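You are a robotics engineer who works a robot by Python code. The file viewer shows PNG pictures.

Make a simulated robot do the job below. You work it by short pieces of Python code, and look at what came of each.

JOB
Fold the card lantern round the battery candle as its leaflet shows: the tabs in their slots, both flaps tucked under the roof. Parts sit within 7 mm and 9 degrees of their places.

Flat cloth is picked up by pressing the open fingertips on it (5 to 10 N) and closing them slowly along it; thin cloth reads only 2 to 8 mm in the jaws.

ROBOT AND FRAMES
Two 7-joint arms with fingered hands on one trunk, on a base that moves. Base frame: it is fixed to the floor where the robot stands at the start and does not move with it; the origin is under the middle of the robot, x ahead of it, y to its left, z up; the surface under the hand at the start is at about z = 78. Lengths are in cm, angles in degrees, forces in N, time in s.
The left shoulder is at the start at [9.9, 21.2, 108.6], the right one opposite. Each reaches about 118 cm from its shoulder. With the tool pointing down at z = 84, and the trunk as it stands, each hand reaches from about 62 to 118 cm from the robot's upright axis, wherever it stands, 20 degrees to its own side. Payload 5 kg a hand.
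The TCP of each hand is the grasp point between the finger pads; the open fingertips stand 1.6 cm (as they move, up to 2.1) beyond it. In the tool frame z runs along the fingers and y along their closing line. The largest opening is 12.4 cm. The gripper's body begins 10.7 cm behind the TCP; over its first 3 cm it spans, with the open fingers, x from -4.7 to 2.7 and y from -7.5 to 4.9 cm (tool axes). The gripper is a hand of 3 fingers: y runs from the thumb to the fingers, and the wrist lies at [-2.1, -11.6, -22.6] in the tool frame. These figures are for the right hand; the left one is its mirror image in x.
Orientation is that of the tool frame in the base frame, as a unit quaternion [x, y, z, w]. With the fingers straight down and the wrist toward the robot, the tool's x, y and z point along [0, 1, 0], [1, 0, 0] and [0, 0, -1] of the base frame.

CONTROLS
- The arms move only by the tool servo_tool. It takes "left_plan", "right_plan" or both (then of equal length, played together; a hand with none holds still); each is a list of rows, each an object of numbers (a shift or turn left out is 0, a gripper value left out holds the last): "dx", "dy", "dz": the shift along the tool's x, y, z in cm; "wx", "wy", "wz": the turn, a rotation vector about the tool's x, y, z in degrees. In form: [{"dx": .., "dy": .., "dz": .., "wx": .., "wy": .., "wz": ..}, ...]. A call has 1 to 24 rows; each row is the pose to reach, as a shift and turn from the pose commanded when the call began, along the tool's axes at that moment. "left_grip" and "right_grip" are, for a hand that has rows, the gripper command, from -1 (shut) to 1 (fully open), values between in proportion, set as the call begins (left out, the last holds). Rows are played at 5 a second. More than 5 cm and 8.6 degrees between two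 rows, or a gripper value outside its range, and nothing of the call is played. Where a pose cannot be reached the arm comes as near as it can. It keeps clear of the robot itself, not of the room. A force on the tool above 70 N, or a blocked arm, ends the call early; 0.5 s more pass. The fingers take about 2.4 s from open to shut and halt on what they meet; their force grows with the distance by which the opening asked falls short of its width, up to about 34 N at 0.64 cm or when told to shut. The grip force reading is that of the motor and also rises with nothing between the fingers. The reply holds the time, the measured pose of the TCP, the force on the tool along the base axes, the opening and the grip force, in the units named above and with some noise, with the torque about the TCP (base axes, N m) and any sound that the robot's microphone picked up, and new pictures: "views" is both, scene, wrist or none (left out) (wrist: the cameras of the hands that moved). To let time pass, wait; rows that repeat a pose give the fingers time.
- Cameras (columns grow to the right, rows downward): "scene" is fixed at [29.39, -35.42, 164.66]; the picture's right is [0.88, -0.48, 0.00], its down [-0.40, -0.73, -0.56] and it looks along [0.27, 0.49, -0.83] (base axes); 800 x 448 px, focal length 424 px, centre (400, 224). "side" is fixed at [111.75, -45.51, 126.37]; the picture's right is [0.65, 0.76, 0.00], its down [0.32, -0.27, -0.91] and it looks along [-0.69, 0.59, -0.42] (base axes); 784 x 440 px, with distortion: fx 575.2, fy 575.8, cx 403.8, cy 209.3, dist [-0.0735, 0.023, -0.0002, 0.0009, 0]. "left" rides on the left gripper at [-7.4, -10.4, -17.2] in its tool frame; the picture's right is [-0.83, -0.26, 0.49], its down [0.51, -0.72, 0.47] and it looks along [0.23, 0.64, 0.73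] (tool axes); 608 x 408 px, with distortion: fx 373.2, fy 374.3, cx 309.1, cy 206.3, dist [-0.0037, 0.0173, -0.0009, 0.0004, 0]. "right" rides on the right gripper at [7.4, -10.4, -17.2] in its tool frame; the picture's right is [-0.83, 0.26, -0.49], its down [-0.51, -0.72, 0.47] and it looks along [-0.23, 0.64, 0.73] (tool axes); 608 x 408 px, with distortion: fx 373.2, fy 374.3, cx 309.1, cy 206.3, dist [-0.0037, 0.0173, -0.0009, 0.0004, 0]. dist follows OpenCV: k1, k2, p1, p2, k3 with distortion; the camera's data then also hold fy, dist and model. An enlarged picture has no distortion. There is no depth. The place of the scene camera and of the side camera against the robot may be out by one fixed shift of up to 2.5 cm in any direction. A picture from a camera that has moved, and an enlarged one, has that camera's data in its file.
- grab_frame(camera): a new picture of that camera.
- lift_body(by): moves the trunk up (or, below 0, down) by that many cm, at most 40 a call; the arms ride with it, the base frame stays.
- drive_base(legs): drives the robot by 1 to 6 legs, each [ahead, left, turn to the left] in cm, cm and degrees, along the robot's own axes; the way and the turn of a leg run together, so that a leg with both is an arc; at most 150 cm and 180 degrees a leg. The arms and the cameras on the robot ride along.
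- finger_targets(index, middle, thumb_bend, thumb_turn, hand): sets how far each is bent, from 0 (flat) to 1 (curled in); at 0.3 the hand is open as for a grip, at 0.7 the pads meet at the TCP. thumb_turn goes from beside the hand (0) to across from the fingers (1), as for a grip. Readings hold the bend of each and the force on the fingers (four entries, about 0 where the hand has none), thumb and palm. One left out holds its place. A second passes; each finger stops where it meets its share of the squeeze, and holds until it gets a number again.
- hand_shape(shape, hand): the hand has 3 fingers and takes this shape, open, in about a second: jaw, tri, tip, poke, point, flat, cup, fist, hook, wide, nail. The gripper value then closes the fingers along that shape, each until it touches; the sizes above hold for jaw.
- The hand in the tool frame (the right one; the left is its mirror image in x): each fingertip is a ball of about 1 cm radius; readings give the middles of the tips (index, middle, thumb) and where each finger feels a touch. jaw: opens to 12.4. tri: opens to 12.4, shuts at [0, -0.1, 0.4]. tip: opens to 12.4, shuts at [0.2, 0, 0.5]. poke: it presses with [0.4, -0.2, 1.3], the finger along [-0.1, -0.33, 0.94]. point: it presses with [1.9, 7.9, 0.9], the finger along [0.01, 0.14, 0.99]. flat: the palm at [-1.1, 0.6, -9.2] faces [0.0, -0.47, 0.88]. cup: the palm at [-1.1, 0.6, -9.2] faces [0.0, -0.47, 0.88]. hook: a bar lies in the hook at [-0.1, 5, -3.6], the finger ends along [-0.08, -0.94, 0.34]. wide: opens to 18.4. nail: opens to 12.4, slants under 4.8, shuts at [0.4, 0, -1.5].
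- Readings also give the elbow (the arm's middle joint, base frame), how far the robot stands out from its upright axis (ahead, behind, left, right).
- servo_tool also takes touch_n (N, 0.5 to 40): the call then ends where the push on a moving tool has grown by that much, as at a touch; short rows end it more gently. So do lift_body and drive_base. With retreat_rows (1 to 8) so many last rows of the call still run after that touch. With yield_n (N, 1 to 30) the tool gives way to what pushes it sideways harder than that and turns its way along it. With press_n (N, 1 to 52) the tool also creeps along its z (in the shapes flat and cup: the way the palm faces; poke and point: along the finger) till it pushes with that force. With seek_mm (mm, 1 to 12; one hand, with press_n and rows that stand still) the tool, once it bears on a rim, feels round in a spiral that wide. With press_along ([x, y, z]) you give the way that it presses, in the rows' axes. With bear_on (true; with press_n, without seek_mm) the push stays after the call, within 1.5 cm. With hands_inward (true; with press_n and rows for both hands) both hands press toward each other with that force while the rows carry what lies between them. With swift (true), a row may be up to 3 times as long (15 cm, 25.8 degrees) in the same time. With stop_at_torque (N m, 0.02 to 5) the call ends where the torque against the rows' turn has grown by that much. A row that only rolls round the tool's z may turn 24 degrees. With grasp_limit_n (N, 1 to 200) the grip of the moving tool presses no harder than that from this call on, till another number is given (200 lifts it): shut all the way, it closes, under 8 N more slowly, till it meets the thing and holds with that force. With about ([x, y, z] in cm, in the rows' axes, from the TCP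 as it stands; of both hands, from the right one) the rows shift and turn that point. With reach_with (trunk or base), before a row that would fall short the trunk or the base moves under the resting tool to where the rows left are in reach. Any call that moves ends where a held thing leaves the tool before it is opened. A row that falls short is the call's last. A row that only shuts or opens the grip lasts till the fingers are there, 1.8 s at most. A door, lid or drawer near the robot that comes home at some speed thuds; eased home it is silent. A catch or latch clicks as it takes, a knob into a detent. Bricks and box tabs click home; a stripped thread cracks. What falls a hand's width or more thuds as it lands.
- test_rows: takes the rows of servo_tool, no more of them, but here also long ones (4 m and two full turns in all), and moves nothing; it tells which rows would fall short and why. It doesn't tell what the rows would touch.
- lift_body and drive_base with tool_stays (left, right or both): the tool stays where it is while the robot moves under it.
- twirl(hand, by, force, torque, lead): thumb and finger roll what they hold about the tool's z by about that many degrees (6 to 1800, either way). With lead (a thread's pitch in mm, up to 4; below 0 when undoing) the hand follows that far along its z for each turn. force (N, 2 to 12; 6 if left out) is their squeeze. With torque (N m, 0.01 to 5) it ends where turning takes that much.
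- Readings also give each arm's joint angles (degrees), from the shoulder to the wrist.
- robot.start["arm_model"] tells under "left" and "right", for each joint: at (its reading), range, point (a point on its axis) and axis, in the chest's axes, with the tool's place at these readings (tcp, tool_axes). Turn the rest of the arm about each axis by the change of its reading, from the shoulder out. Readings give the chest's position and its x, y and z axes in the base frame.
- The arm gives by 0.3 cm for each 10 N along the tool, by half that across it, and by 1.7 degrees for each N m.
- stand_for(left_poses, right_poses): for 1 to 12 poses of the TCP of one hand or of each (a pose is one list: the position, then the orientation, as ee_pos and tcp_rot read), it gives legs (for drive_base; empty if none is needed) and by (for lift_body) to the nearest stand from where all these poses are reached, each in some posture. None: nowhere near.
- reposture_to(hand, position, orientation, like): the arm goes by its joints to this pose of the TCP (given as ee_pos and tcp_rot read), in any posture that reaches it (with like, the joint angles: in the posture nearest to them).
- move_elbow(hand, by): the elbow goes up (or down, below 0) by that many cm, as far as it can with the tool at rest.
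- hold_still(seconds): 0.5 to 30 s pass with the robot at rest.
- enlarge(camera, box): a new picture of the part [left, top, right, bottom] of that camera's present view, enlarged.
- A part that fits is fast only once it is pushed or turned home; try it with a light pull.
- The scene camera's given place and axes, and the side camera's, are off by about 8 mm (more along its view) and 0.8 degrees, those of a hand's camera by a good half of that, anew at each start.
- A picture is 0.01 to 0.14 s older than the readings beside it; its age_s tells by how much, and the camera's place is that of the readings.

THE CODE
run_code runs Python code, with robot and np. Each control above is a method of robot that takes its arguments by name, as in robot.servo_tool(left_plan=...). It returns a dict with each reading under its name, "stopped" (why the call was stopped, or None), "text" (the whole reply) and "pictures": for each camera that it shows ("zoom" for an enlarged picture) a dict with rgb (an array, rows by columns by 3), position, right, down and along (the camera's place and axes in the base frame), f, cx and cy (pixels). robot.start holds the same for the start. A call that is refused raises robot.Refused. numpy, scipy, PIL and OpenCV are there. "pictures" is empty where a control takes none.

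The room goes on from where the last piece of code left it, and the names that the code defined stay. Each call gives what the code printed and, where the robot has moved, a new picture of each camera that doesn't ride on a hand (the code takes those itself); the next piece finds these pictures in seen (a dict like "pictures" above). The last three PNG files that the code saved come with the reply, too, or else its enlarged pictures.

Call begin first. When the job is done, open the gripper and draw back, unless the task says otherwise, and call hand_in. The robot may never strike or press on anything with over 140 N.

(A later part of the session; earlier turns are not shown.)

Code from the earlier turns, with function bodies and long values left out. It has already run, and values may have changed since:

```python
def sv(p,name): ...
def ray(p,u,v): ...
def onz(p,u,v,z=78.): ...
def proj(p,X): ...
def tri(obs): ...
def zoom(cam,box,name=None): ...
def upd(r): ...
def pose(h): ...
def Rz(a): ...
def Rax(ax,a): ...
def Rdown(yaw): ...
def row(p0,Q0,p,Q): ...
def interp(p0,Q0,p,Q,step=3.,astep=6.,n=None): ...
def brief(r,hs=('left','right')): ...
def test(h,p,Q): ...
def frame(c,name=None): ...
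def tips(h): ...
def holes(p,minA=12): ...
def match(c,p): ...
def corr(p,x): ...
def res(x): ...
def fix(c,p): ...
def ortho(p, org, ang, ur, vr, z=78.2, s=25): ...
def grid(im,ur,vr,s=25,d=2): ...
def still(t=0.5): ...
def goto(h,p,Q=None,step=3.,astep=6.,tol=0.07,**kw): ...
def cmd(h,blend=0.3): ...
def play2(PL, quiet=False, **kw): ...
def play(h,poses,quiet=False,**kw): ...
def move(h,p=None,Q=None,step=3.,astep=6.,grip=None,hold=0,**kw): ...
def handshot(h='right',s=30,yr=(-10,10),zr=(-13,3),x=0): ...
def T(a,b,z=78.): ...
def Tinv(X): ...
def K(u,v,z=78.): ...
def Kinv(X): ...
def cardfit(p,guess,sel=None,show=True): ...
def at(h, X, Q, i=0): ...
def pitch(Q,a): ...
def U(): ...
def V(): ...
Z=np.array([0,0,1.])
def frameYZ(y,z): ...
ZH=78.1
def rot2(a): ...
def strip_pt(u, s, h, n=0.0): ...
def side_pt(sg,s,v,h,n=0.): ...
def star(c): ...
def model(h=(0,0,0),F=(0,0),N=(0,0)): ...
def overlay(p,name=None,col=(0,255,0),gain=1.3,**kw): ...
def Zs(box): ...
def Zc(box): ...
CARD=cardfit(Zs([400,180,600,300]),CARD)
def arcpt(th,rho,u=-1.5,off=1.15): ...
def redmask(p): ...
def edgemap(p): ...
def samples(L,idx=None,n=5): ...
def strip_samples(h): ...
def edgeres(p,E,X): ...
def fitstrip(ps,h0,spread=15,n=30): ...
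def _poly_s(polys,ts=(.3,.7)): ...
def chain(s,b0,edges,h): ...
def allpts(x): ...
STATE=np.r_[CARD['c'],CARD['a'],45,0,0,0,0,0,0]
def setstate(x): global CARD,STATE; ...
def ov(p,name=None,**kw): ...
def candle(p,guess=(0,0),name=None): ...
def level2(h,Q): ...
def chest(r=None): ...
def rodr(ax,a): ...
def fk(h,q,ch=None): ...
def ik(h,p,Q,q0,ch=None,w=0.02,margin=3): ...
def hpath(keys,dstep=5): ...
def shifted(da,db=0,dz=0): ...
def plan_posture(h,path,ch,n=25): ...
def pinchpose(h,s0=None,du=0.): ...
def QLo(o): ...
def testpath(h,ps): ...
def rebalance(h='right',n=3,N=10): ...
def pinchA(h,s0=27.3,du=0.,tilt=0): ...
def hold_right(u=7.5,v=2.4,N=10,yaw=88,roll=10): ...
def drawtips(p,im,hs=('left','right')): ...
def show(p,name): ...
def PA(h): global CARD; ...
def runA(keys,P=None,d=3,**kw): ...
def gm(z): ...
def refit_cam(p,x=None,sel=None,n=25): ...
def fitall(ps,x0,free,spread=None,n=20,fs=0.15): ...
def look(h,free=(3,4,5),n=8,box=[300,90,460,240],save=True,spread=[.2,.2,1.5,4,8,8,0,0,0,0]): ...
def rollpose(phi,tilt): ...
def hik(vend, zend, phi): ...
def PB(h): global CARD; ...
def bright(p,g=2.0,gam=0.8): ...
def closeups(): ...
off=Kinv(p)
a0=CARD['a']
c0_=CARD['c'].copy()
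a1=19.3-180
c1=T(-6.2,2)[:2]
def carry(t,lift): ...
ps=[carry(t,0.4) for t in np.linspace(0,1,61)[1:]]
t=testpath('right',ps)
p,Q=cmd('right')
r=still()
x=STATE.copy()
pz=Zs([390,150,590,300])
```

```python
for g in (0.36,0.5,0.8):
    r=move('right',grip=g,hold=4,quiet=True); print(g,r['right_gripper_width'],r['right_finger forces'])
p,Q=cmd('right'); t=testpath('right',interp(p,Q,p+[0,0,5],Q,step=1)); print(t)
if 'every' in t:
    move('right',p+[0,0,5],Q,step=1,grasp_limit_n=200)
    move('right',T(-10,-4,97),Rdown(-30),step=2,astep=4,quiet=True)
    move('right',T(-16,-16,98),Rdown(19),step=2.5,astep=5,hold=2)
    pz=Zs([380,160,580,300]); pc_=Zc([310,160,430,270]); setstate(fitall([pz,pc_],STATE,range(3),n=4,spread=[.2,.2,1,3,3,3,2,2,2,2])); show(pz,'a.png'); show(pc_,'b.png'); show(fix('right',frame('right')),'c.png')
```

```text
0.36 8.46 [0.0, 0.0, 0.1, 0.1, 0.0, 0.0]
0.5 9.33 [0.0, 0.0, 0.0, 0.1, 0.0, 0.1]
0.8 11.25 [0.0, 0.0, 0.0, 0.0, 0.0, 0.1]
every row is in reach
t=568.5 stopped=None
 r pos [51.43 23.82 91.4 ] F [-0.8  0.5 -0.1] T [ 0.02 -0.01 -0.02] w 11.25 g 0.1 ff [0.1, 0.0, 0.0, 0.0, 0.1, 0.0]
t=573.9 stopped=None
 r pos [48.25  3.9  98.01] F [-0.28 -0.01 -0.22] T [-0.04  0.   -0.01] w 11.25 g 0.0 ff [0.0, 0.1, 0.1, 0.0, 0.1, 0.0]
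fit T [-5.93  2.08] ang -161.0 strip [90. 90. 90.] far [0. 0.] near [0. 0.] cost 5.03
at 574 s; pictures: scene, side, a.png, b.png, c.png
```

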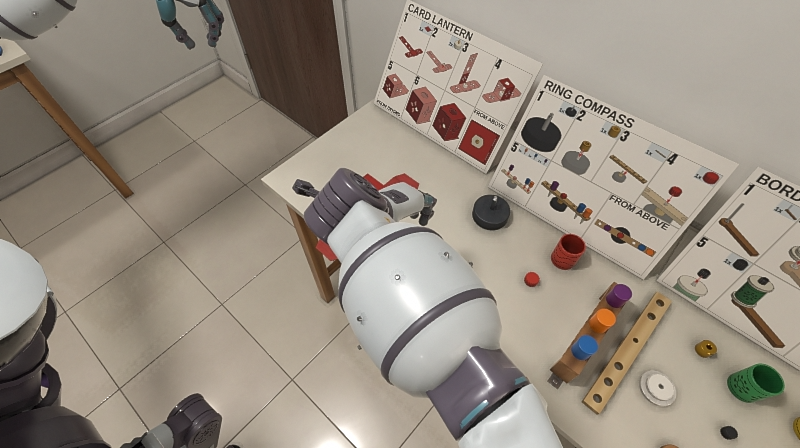

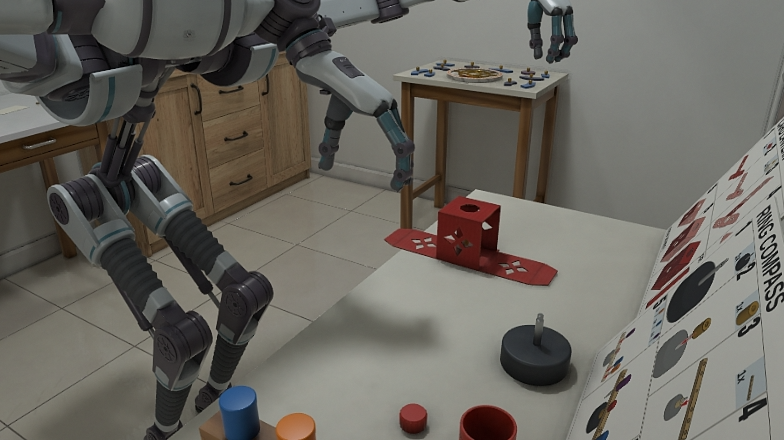

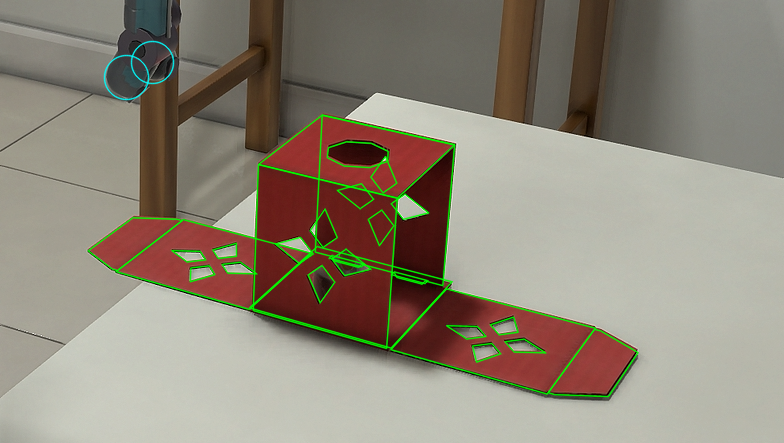

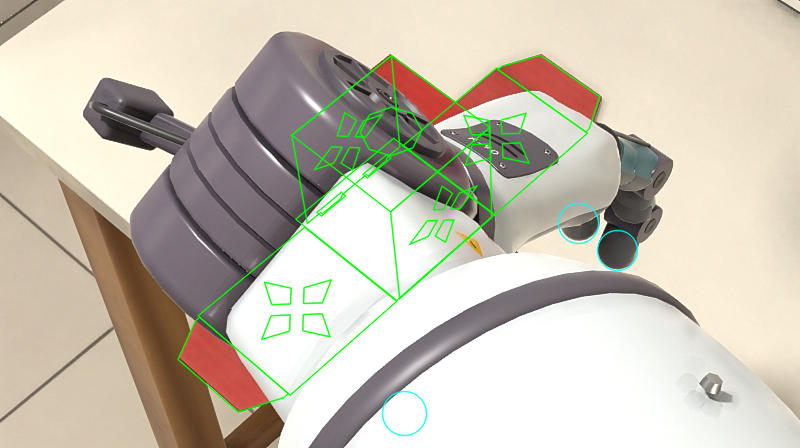

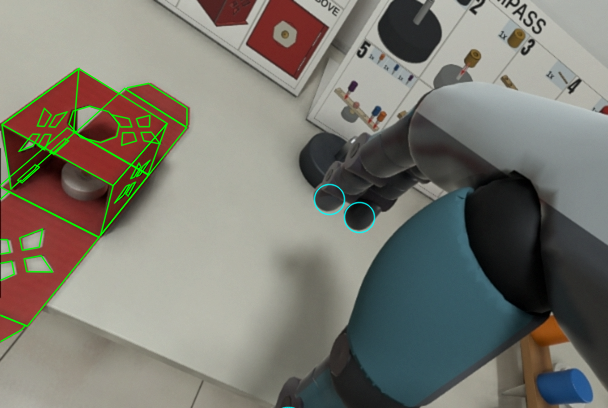

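```python
SG=1
def W(w,b,z): return K(SG*w,-SG*b,z)
def Winv(X):
    k=np.atleast_2d(Kinv(X)); return np.c_[SG*k[:,0],-SG*k[:,1],k[:,2]].squeeze()
def IN(): return -SG*U()
def LF(): return -SG*V()
def yawIN(): d=IN(); return np.degrees(np.arctan2(d[1],d[0]))
def press(h,X,Q,N,above=1.5):
    pt=at(h,X,Q)
    move(h,pt+[0,0,above],Q,step=1.5,astep=4,touch_n=4,hold=2,quiet=True)
    e=pt+[0,0,above]-pose(h)[0]; e[2]=0
    r=move(h,pt+[0,0,-0.7],Q,step=0.25,touch_n=2,quiet=True)
    r=move(h,hold=8,press_n=N,press_along=list(Q.inv().apply([0,0,-1])),bear_on=True)
    print('tip',Winv(tips(h))[0]); return r
upd(robot.hand_shape(shape='point',hand='right')); upd(robot.hand_shape(shape='point',hand='left')); still(1)
QW=Rz(65)*frameYZ(-LF(),IN())
print(QW.apply([1,0,0]))
QH=Rdown(yawIN()-68)
Xr=W(21,0,76.3); Xl=W(8.7,0,79.2)
print(test('right',at('right',W(24,-8,92),QW),QW)); print(test('right',at('right',Xr,QW),QW)); print(test('left',at('left',Xl+[0,0,14],QH),QH)); print(test('left',at('left',Xl,QH),QH))
pt=at('left',Xl,QH); print('left parts',Winv(pt+QH.apply([[2.7,5.2,-3],[3.7,5,-10],[-7.4,-10.4,-17.2],[2.1,-11.6,-22.6],[-3.5,4,-3.3]])))
```

```text
[-0. -0.  1.]
right hand would fall short: row 1 (row 1: joint 4 at its end (1 is at the shoulder); short by 18.0 cm and 63.0 degrees; the last pose is in reach with the trunk moved by 10.0 cm; with reach_with the robot looks for a place from which the rows are in reach)
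right fingertips at the last pose, as now bent (base frame): [[31.1, 8.7, 92.1], [21.8, 2.7, 88.8], [26.7, 5.8, 92.5]]
right hand would fall short: row 1 (row 1: joint 4 at its end (1 is at the shoulder); short by 23.2 cm and 59.0 degrees; another posture of the arm reaches the last pose; with reach_with the robot looks for a place from which the rows are in reach)
right fingertips at the last pose, as now bent (base frame): [[31.3, 17.2, 76.4], [22.0, 11.3, 73.2], [26.9, 14.4, 76.8]]
every row is in reach
left fingertips at the last pose, as now bent (base frame): [[43.4, 21.3, 93.2], [40.2, 30.0, 100.2], [40.4, 24.2, 96.5]]
every row is in reach
left fingertips at the last pose, as now bent (base frame): [[43.4, 21.3, 79.2], [40.2, 30.0, 86.2], [40.4, 24.1, 82.5]]
left parts [[  5.4    4.15  82.15]
 [  4.55   4.71  89.15]
 [ 20.61  14.83  96.35]
 [ 12.25  19.5  101.75]
 [ 11.6    2.94  82.45]]
at 578 s; pictures: scene, side
```

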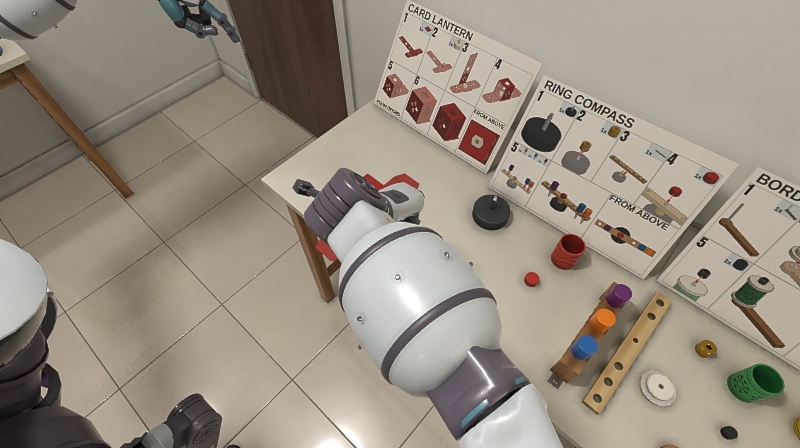

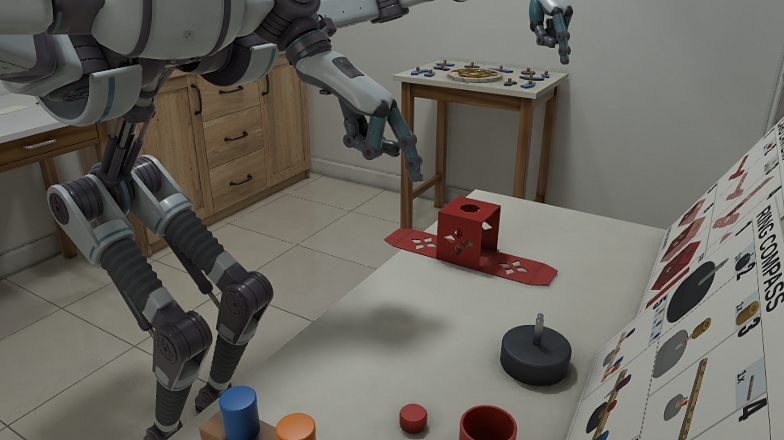

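```python
r=upd(robot.drive_base(legs=[[-13,0,0]])); CMD={'left':None,'right':None}; print(r['robot x, y, heading'],r['right_joint angles'],r['left_joint angles'])
p0,Q0=cmd('right')
way=interp(p0,Q0,at('right',W(20,-10,92),QW),QW,astep=5)
way2=interp(way[-1][0],QW,at('right',W(19,-3,76.3),QW),QW)+interp(at('right',W(19,-3,76.3),QW),QW,at('right',W(15.05,0,76.3),QW),QW,step=1)
print(testpath('right',way+way2))
print(test('left',at('left',Xl,QH),QH))
```

```text
[-31.09, -10.25, 19.5] [152.4, 50.7, -106.6, 128.1, 69.7, -75.9, 81.2] [148.4, 78.8, -95.2, 89.8, 105.5, -72.4, -17.7]
every row is in reach
every row is in reach
left fingertips at the last pose, as now bent (base frame): [[43.5, 21.4, 79.4], [40.3, 30.0, 86.4], [40.5, 24.2, 82.7]]
at 580 s; pictures: scene, side
```

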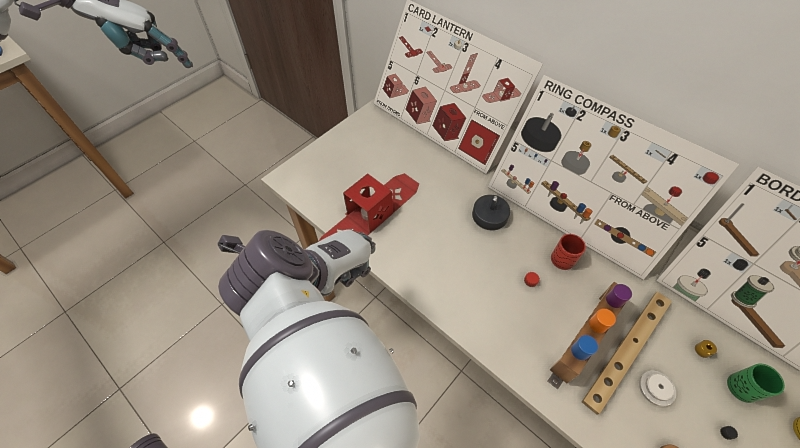

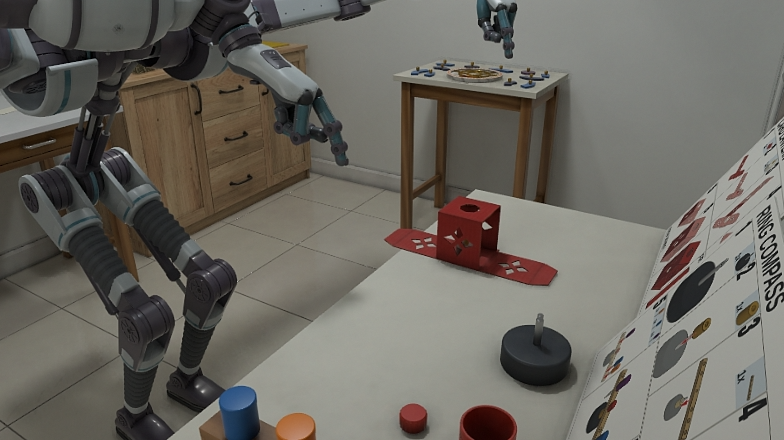

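```python
r=play('right',way); r=move('right',at('right',W(19,-3,76.3),QW),QW,step=2,hold=2); print(r['right_joint angles'],Winv(tips('right')))
move('left',at('left',W(10,8,94),QH),QH,step=2.5,astep=5,quiet=True)
move('left',at('left',W(9.5,1,86),QH),QH,step=1.5,quiet=True,touch_n=4)
move('left',at('left',W(8.9,0,81),QH),QH,step=1,hold=3,touch_n=3); print(Winv(tips('left')))
show(Zs([360,170,520,290]),'a.png'); show(Zc([280,160,410,290]),'b.png'); show(fix('left',frame('left')),'c.png')
```

```text
t=584.3 stopped=None
 r pos [27.91  9.14 90.11] F [ 0.3 -0.2 -0.6] T [ 0.02 -0.02 -0.01] w 0.02 g 0.0 ff [0.0, 0.0, 0.0, 0.1, 0.0, 0.0]
t=586.9 stopped=None
 r pos [26.81 15.98 74.44] F [-0.01  0.24 -0.44] T [ 0.    0.   -0.02] w 0.02 g 0.0 ff [0.0, 0.0, 0.0, 0.0, 0.1, 0.0]
[35.5, 27.4, -40.0, 120.1, -40.9, -22.6, 150.2] [[18.9  -2.98 76.34]
 [29.74 -5.55 73.17]
 [24.   -4.28 76.76]]
t=598.1 stopped=None
 l pos [39.36 28.31 80.98] F [-0.19 -0.12 -0.23] T [-0.05 -0.01  0.01] w 0.02 g 0.1 ff [0.0, 0.1, 0.0, 0.1, 0.0, 0.0]
[[ 9.02 -0.06 81.03]
 [ 9.24  9.22 87.98]
 [10.95  3.62 84.3 ]]
at 598 s; pictures: scene, side, a.png, b.png, c.png
```

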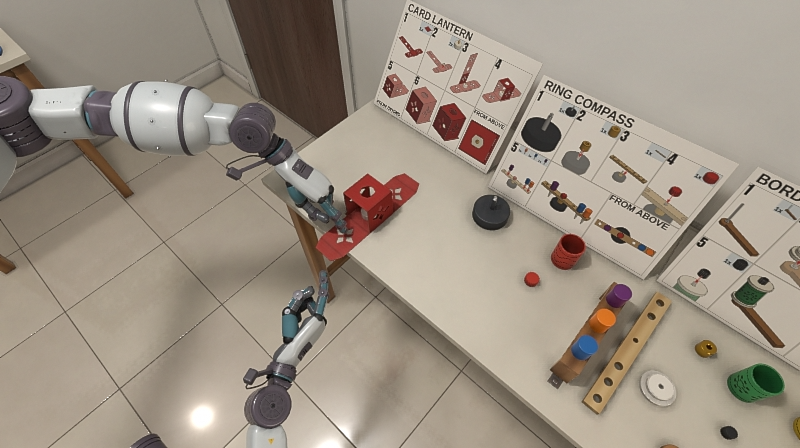

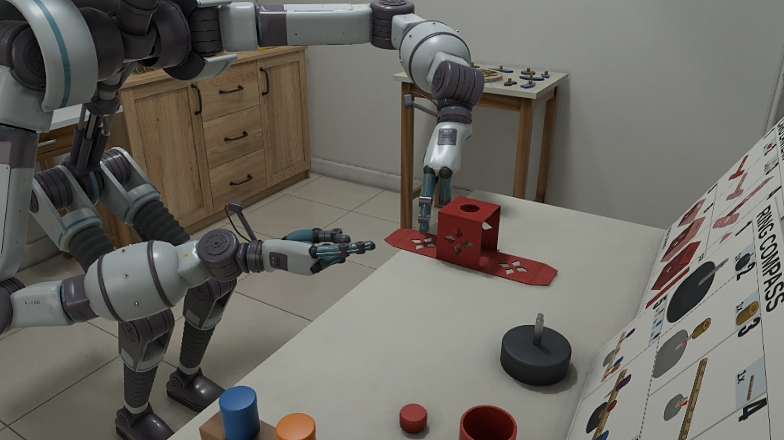

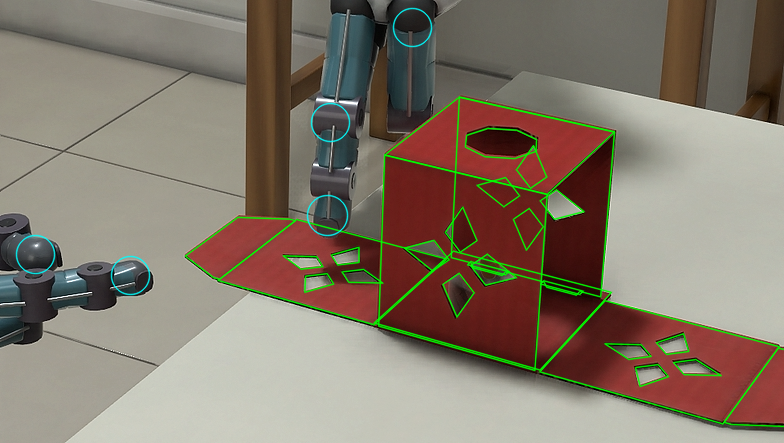

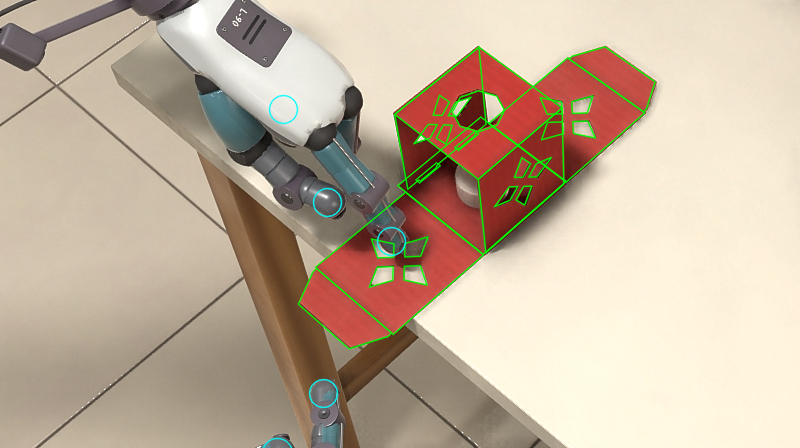

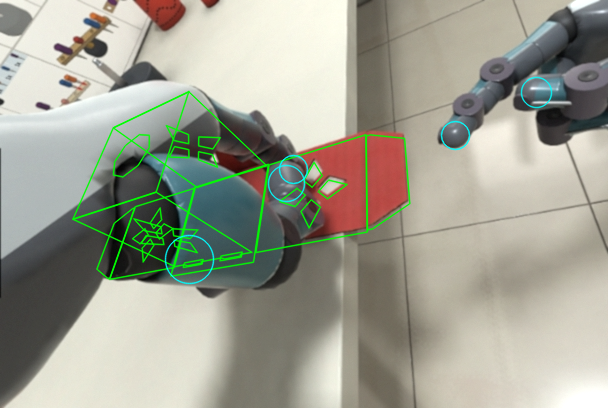

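```python
r=press('left',W(8.8,0.2,79.2),QH,13)
BS=[360,170,520,290]; BC=[280,160,410,290]
def sidx(): return (6,7) if SG>0 else (8,9)
def look2(ang=None,free=None,n=5,spread=[.2,.2,1,3,3,3,4,8,4,8],save=True,cams=('s','c')):
    ps=[]
    if 's' in cams: ps.append(Zs(BS))
    if 'c' in cams: ps.append(Zc(BC))
    x=STATE.copy()
    if ang is not None: x[list(sidx())]=ang
    setstate(fitall(ps,x,free if free is not None else (0,1,2)+sidx(),n=n,spread=spread))
    if save:
        for p,nm in zip(ps,('a.png','b.png')): show(p,nm)
    return ps
look2(free=range(3),save=False)
def flappt(al,d=2.0,off=1.1,th=0,b=0):
    P=np.array([4.3,ZH])+8.75*rot2(th)+d*rot2(th+al)+off*rot2(th+al-90); return W(P[0],b,P[1])
move('right',at('right',W(15.0,0,76.2),QW),QW,step=0.8,touch_n=3,hold=1)
ps=[(at('right',flappt(al),QW),QW) for al in np.arange(-10,50.1,4)]
r=play('right',ps+[ps[-1]]*3); brief(r,('left',))
_=look2((0,50))
```

```text
t=603.6 stopped=None
 l pos [39.48 28.49 78.51] F [-0.54  2.   10.22] T [-0.94 -0.49  0.04] w 0.02 g 0.0 ff [12.6, 0.0, 0.0, 0.1, 0.0, 0.1]
  ! left_still pressing with: 13
  ! left_touch: [[-1.98, 8.2, 0.68], -, -]
tip [ 8.82  0.08 78.82]
fit T [-5.91  2.04] ang -161.2 strip [90. 90. 90.] far [0. 0.] near [0. 0.] cost 3.78
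t=606.6 stopped=None
 r pos [29.73 20.13 74.25] F [ 0.  -0.1  0.7] T [0.03 0.   0.  ] w 0.02 g 0.0 ff [0.1, 0.0, 0.0, 0.1, 0.0, 0.0]
  ! left_still pressing with: 13
  ! left_touch: [[-1.98, 8.1, 0.66], -, -]
t=610.9 stopped=None
 r pos [29.45 20.08 77.09] F [-1.19 -0.56 -0.51] T [ 0.01  0.01 -0.03] w 11.92 g 0.0 ff [1.3, 0.1, 0.0, 0.0, 0.1, 0.0]
  ! left_still pressing with: 13
  ! left_touch: [[-2.04, 8.16, 0.7], -, -]
  ! right_touch: [[2.57, 8.36, 0.79], -, -]
t=610.9 stopped=None
 l pos [39.44 28.45 78.69] F [-1.14  1.22 13.05] T [-0.98 -0.47 -0.02] w 0.01 g 0.1 ff [12.6, 0.0, 0.0, 0.0, 0.0, 0.0]
  ! left_still pressing with: 13
  ! left_touch: [[-2.04, 8.16, 0.7], -, -]
  ! right_touch: [[2.57, 8.36, 0.79], -, -]
fit T [-5.91  2.05] ang -161.3 strip [90. 90. 90.] far [-0.18 56.15] near [0. 0.] cost 3.70
at 611 s; pictures: scene, side, a.png, b.png
```

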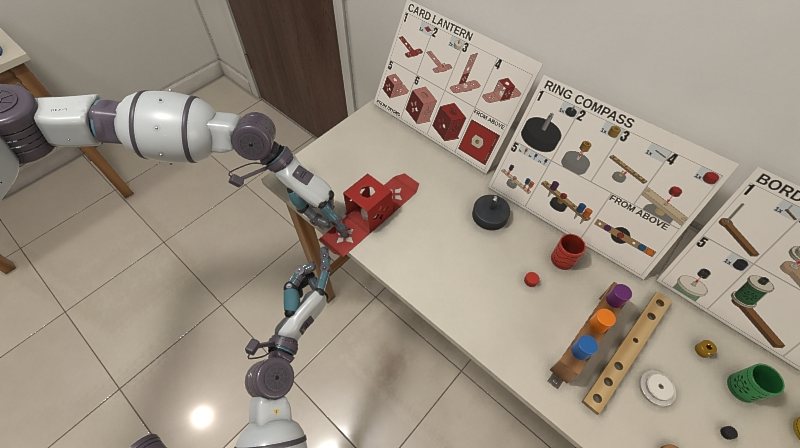

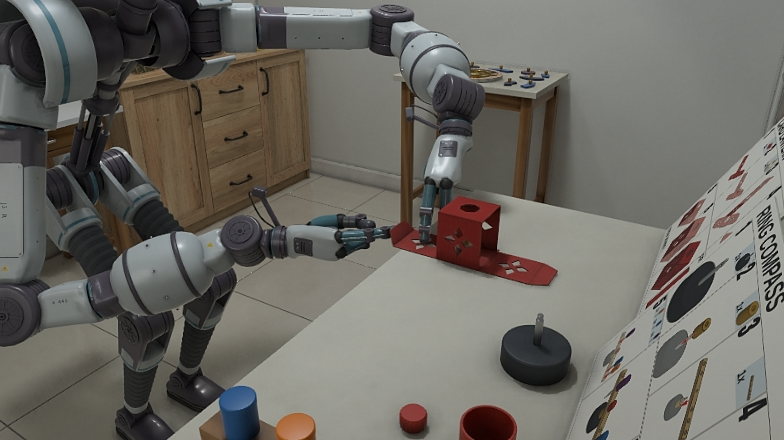

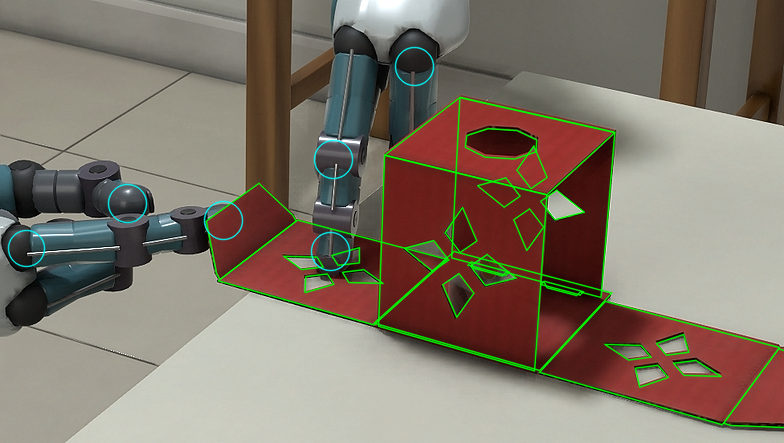

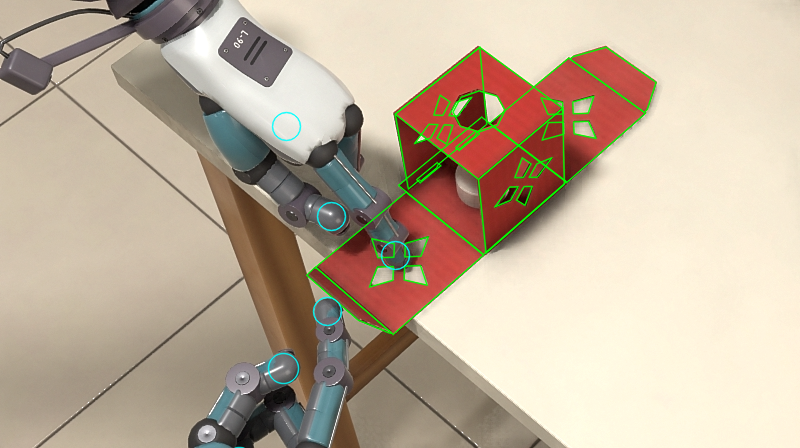

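```python
ps=[(at('right',flappt(al),QW),QW) for al in np.arange(54,88.1,3.4)]
r=play('right',ps+[ps[-1]]*3)
p_=look2((0,95),save=False); show(p_[0],'c.png')
ps=[(at('right',flappt(al),QW),QW) for al in np.arange(84,40,-4)]
r=play('right',ps+[(at('right',W(17.3,0,78.6),QW),QW)]*3)
_=look2((0,68))
```

```text
t=613.8 stopped=None
 r pos [30.43 20.2  77.93] F [-2.12 -0.63 -0.49] T [ 0.04  0.02 -0.05] w 0.00 g 0.1 ff [1.8, 0.0, 0.0, 0.0, 0.0, 0.0]
  ! left_still pressing with: 13
  ! left_touch: [[-1.9, 8.05, 0.74], -, -]
  ! right_touch: [[1.37, 8.66, 0.76], -, -]
fit T [-5.9   2.04] ang -161.3 strip [90. 90. 90.] far [-0.26 97.26] near [0. 0.] cost 3.81
t=617.0 stopped=None
 r pos [27.47 19.2  76.84] F [-0.15 -0.02  0.08] T [-0.01  0.01 -0.02] w 11.88 g 0.1 ff [0.0, 0.0, 0.1, 0.0, 0.0, 0.0]
  ! left_still pressing with: 13
  ! left_touch: [[-1.91, 8.0, 0.7], -, -]
fit T [-5.91  2.04] ang -161.3 strip [90. 90. 90.] far [-0.28 61.21] near [0. 0.] cost 3.72
at 617 s; pictures: scene, side, c.png, a.png, b.png
```

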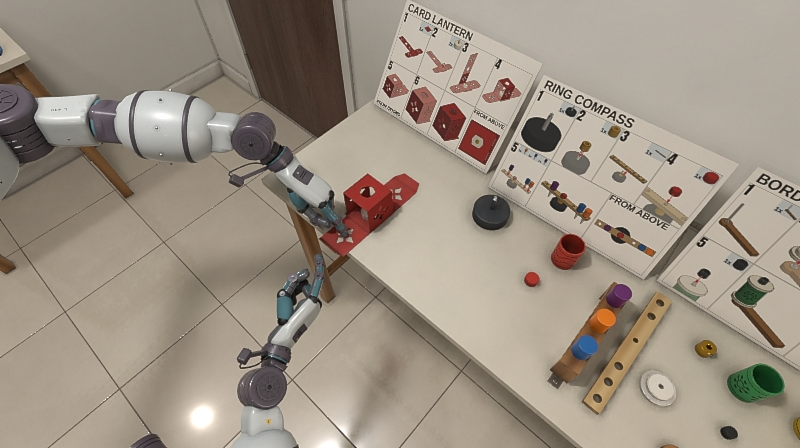

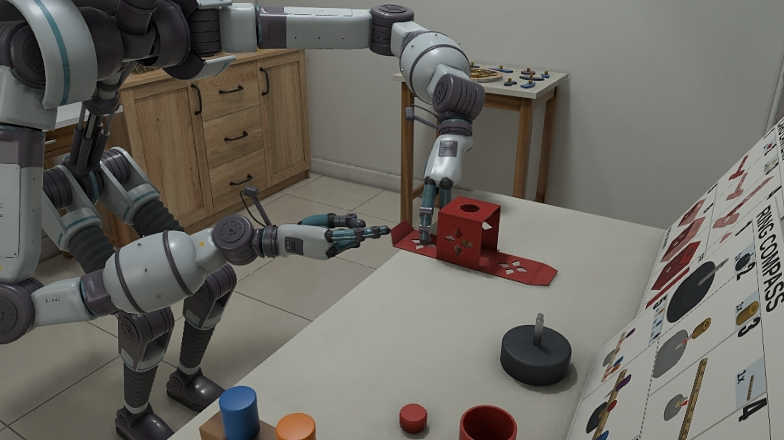

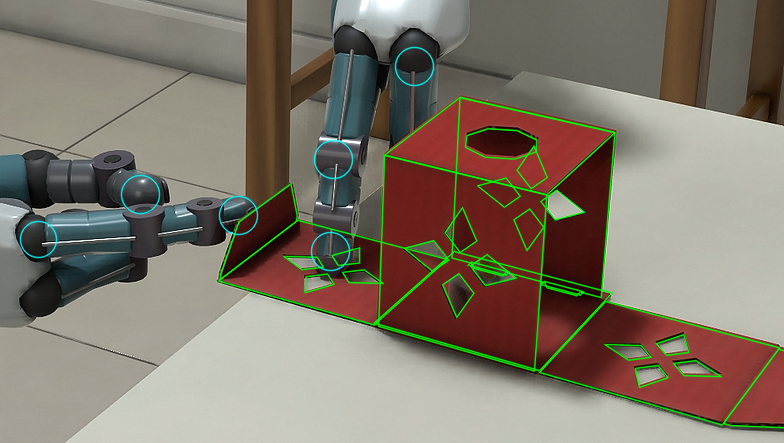

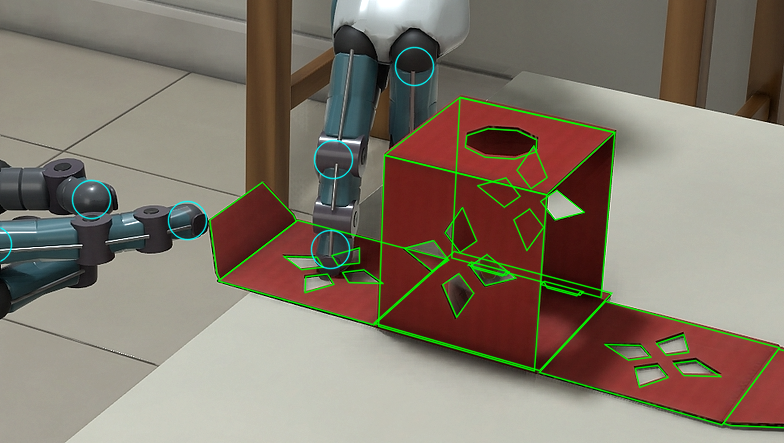

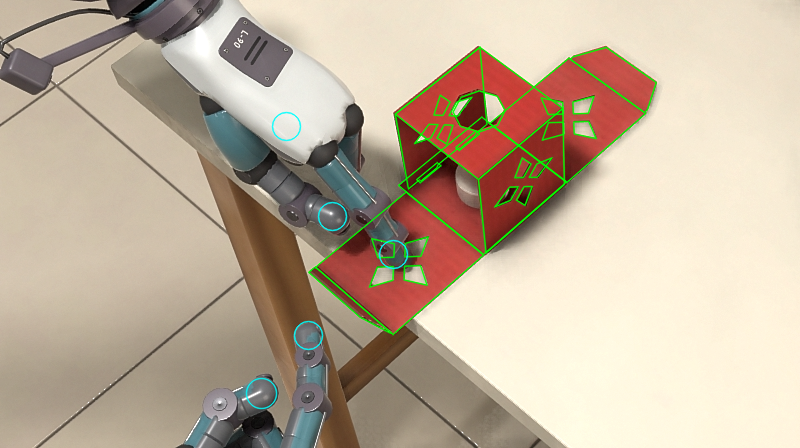

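```python
def unpress(h,up=6,side=None):
    p,Q=pose(h); CMD[h]=None
    move(h,p+[0,0,1.2],Q,step=0.12,quiet=True)
    return move(h,p+[0,0,up]+(0 if side is None else side),Q,step=1.5,quiet=True)
unpress('left',12,-1.0*IN())
QH2=Rdown(yawIN()-80)
move('left',at('left',W(-2.9,0.2,91.5),QH2),QH2,step=2,astep=4,hold=1,quiet=True)
look2(save=False)
r=press('left',W(-2.9,0.2,88.2),QH2,8)
_=look2()
```

```text
fit T [-6.04  2.22] ang -162.4 strip [90. 90. 90.] far [ 0.17 60.54] near [0. 0.] cost 3.54
t=629.2 stopped=None
 l pos [52.   32.78 87.76] F [-0.44  1.07  6.1 ] T [-0.56 -0.11 -0.04] w 11.92 g 0.2 ff [6.9, 0.0, 0.0, 0.1, 0.1, 0.0]
  ! left_still pressing with: 8
  ! left_touch: [[-2.01, 8.18, 0.66], -, -]
tip [-2.79 -0.08 87.95]
fit T [-6.08  2.16] ang -162.6 strip [90. 90. 90.] far [ 0.45 60.45] near [0. 0.] cost 3.57
at 629 s; pictures: scene, side, a.png, b.png
```

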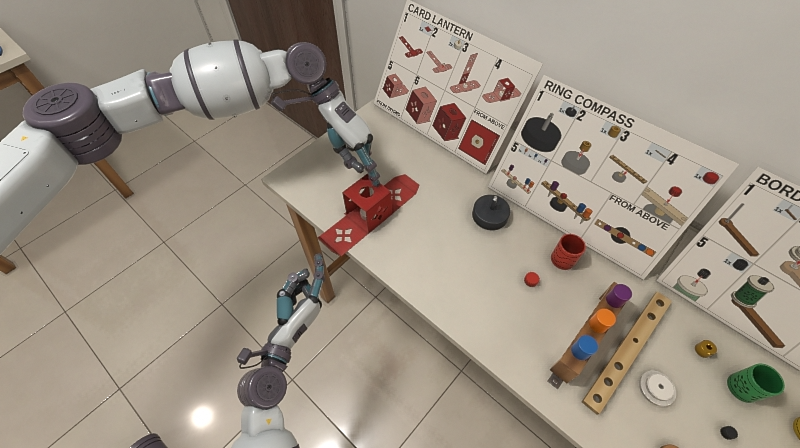

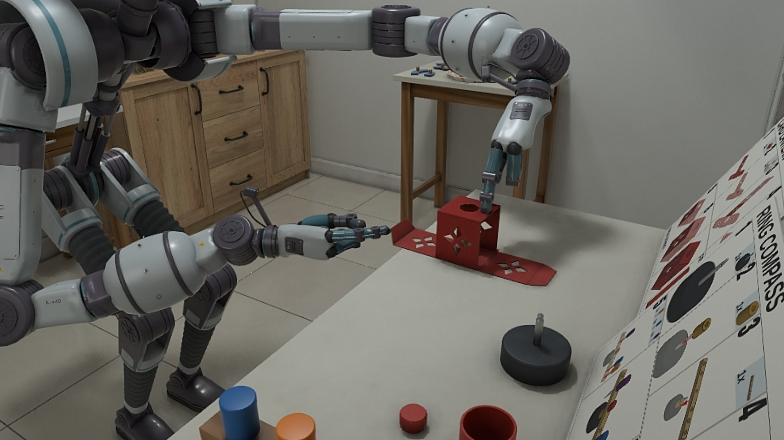

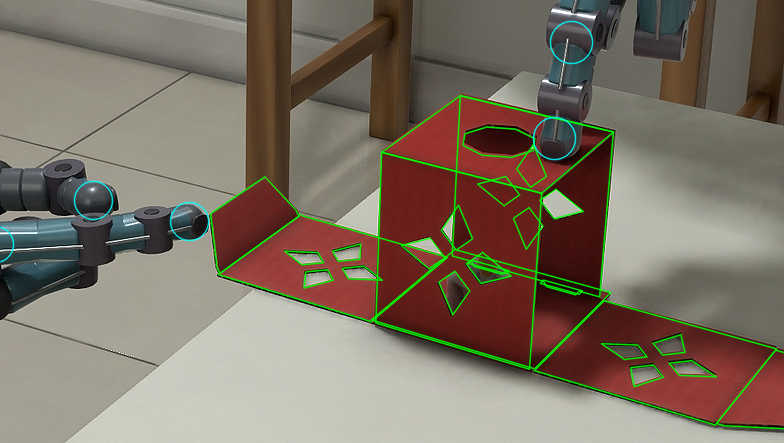

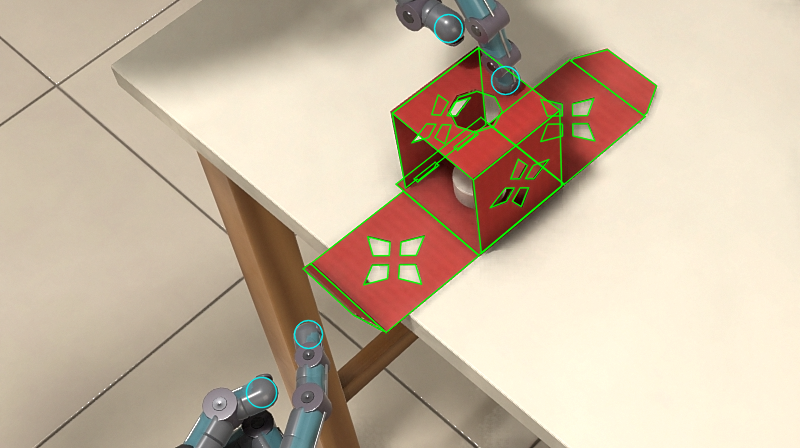

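```python
def wallpt(th,rho=8.0,off=1.1,b=0):
    P=np.array([4.3,ZH])+rho*rot2(th)+off*rot2(th-90); return W(P[0],b,P[1])
move('right',at('right',W(17,0,76.2),QW),QW,step=1,quiet=True)
move('right',at('right',W(12.7,0,76.3),QW),QW,step=0.6,touch_n=2.5,hold=1); print(Winv(tips('right'))[0])
ps=[(at('right',wallpt(th,np.interp(th,[0,12,30],[8.4,8.3,8.0])),QW),QW) for th in np.arange(-3,40.1,2.15)]
r=play('right',ps+[ps[-1]]*3)
_=look2((41,61))
```

```text
t=633.1 stopped=None
 r pos [31.45 21.12 74.41] F [-0.3 -0.1 -0.4] T [0.04 0.06 0.03] w 11.88 g 0.0 ff [0.1, 0.0, 0.1, 0.0, 0.0, 0.1]
  ! left_still pressing with: 8
  ! left_touch: [[-2.07, 8.08, 0.75], -, -]
[12.65 -0.06 76.31]
t=638.1 stopped=None
 r pos [32.88 21.53 80.48] F [ 0.08 -0.29 -0.23] T [0.   0.01 0.  ] w 0.00 g 0.1 ff [0.4, 0.0, 0.0, 0.0, 0.0, 0.0]
  ! left_still pressing with: 8
  ! left_touch: [[-2.06, 7.92, 0.75], -, -]
  ! right_touch: [[2.61, 8.47, 0.84], -, -]
fit T [-6.09  2.15] ang -162.7 strip [90. 90. 90.] far [40.67 61.53] near [0. 0.] cost 4.08
at 638 s; pictures: scene, side, a.png, b.png
```

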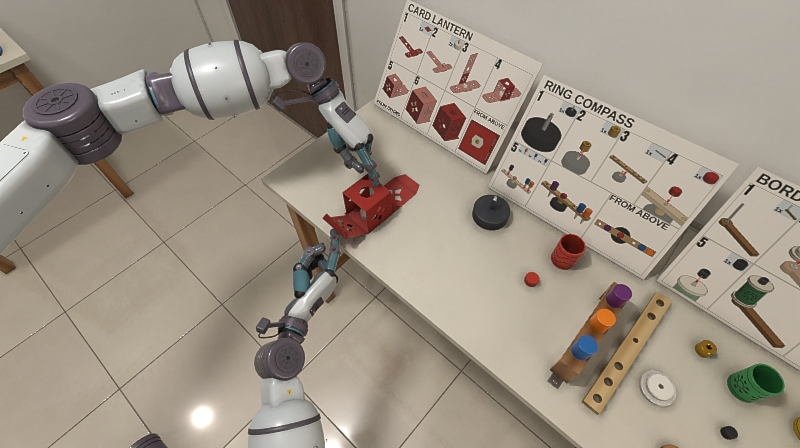

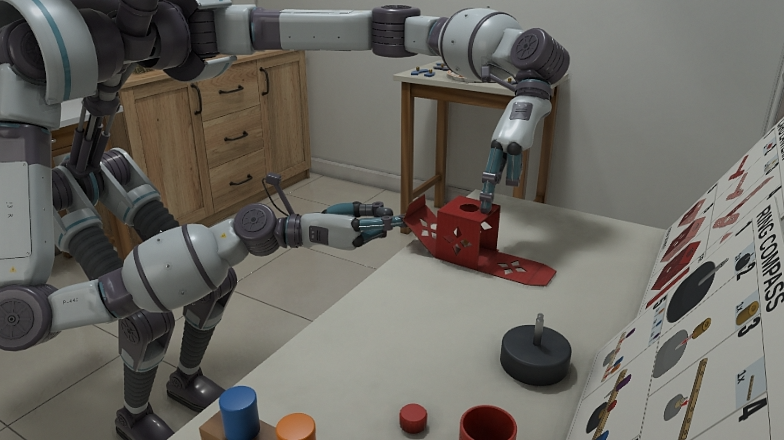

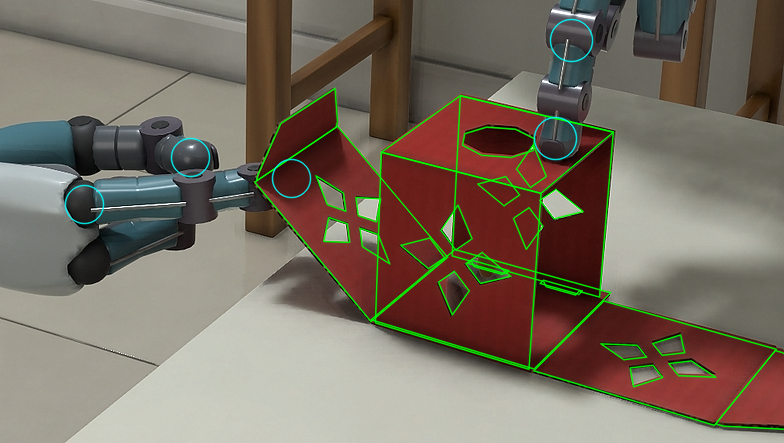

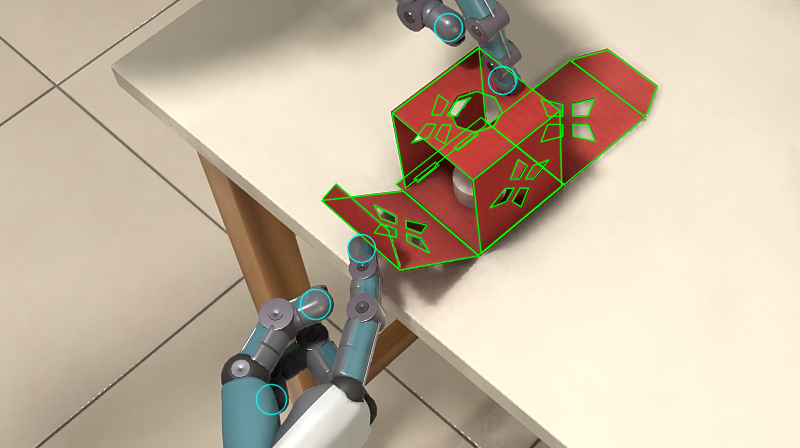

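```python
ps=[(at('right',wallpt(th),QW),QW) for th in np.arange(42,80.1,2)]
r=play('right',ps+[ps[-1]]*3)
p_=look2((81,61),save=False); show(p_[0],'c.png')
ps=[(at('right',wallpt(th),QW),QW) for th in np.arange(78,35,-2)]
r=play('right',ps+[ps[-1]]*2)
move('right',at('right',W(18,-1,83),QW),QW,step=1.5,hold=1,quiet=True)
_=look2((46,61))
```

```text
t=643.0 stopped=None
 r pos [36.93 23.01 83.98] F [-0.27 -0.37  0.02] T [-0.05 -0.04  0.  ] w 0.00 g 0.1 ff [0.3, 0.0, 0.0, 0.0, 0.0, 0.0]
  ! left_still pressing with: 8
  ! left_touch: [[-2.1, 7.99, 0.86], -, -]
  ! right_touch: [[2.57, 8.63, 0.71], -, -]
fit T [-6.04  2.14] ang -162.7 strip [90. 90. 90.] far [80.   61.14] near [0. 0.] cost 4.66
t=647.9 stopped=None
 r pos [32.55 21.58 80.29] F [ 0.13  0.5  -0.04] T [ 0.04 -0.03 -0.01] w 11.90 g 0.0 ff [0.1, 0.0, 0.1, 0.1, 0.1, 0.0]
  ! left_still pressing with: 8
  ! left_touch: [[-1.97, 7.8, 0.74], -, -]
fit T [-6.08  2.15] ang -162.8 strip [90. 90. 90.] far [49.18 62.49] near [0. 0.] cost 4.19
at 650 s; pictures: scene, side, c.png, a.png, b.png
```

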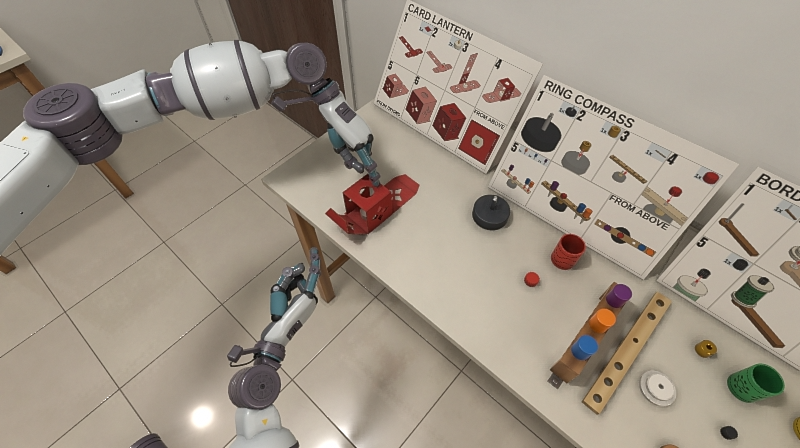

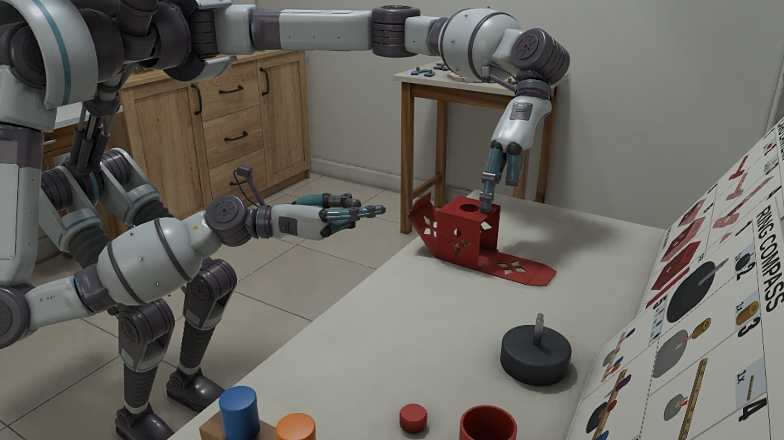

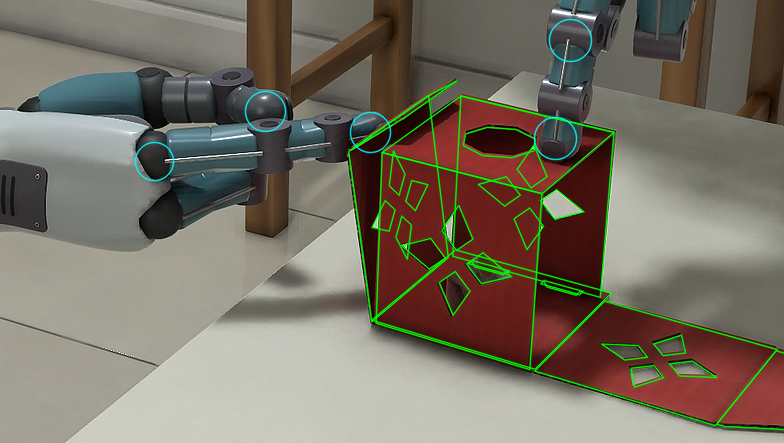

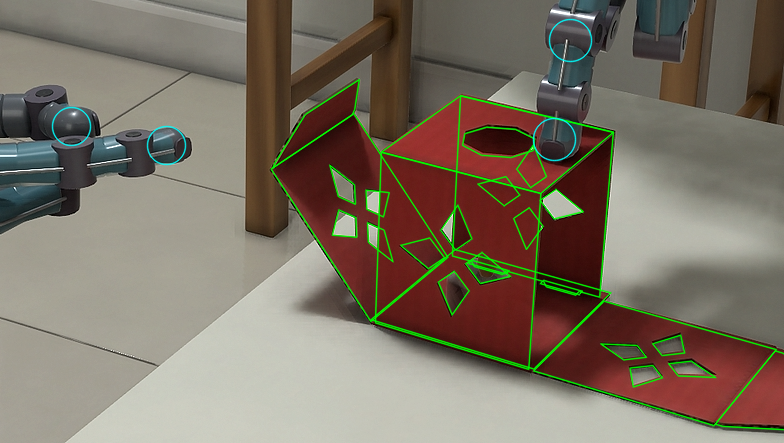

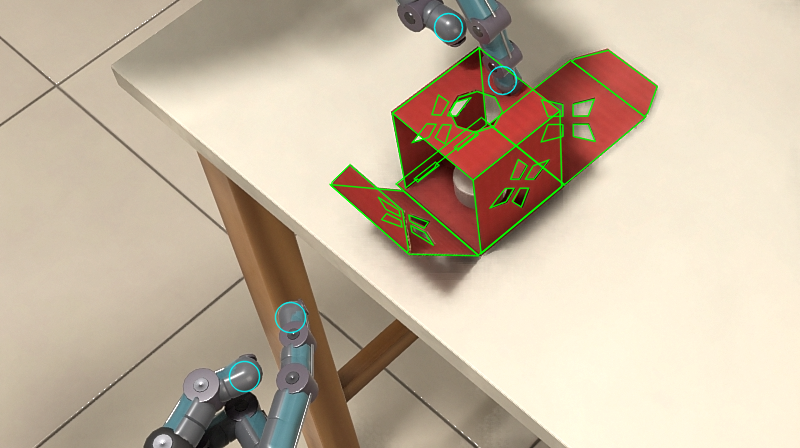

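```python
move('right',at('right',W(20,-2,88),QW),QW,step=2,quiet=True)
upd(robot.hand_shape(shape='tip',hand='right'))
def Qfork(p):
    z=IN()*np.cos(np.radians(p))-Z*np.sin(np.radians(p)); return frameYZ(Z+0*IN() if abs(p)<80 else IN(),z)
p0,Q0=cmd('right'); Qf=Qfork(14)
w1=interp(p0,Q0,W(16,0,88),Qf,astep=5); t=testpath('right',w1+[(W(9,0,85.5),Qf),(W(6,0,87),Qfork(30)),(W(4.5,0,87.5),Qfork(30))]); print(t)
if 'every' in t:
    r=play('right',w1+[w1[-1]]*2,right_grip=-0.76); r=still(1.5)
    ft=np.array(r['right_fingertips']); print(ft,np.linalg.norm((ft[0]-ft[2])[1:]),r['right_gripper_width'],r['right_joint angles'])
    BS=[370,170,490,265]
    show(Zs([340,160,520,290]),'a.png'); show(frame('right'),'b.png')
```

```text
every row is in reach
t=656.6 stopped=None
 r pos [36.12 19.3  88.04] F [-0.11 -0.43  0.05] T [ 0.03 -0.04  0.02] w 1.41 g 0.0 ff [0.0, 0.0, 0.0, 0.0, 0.0, 0.0]
  ! left_still pressing with: 8
  ! left_touch: [[-2.08, 8.12, 0.75], -, -]
[[ 0.35  1.68  0.5 ]
 [-1.31 -0.49 -5.54]
 [-0.02 -1.82  0.46]] 3.5002285639655017 1.41 [65.5, 21.6, -64.3, 116.7, -70.6, -70.6, 78.9]
at 658 s; pictures: scene, side, a.png, b.png
```

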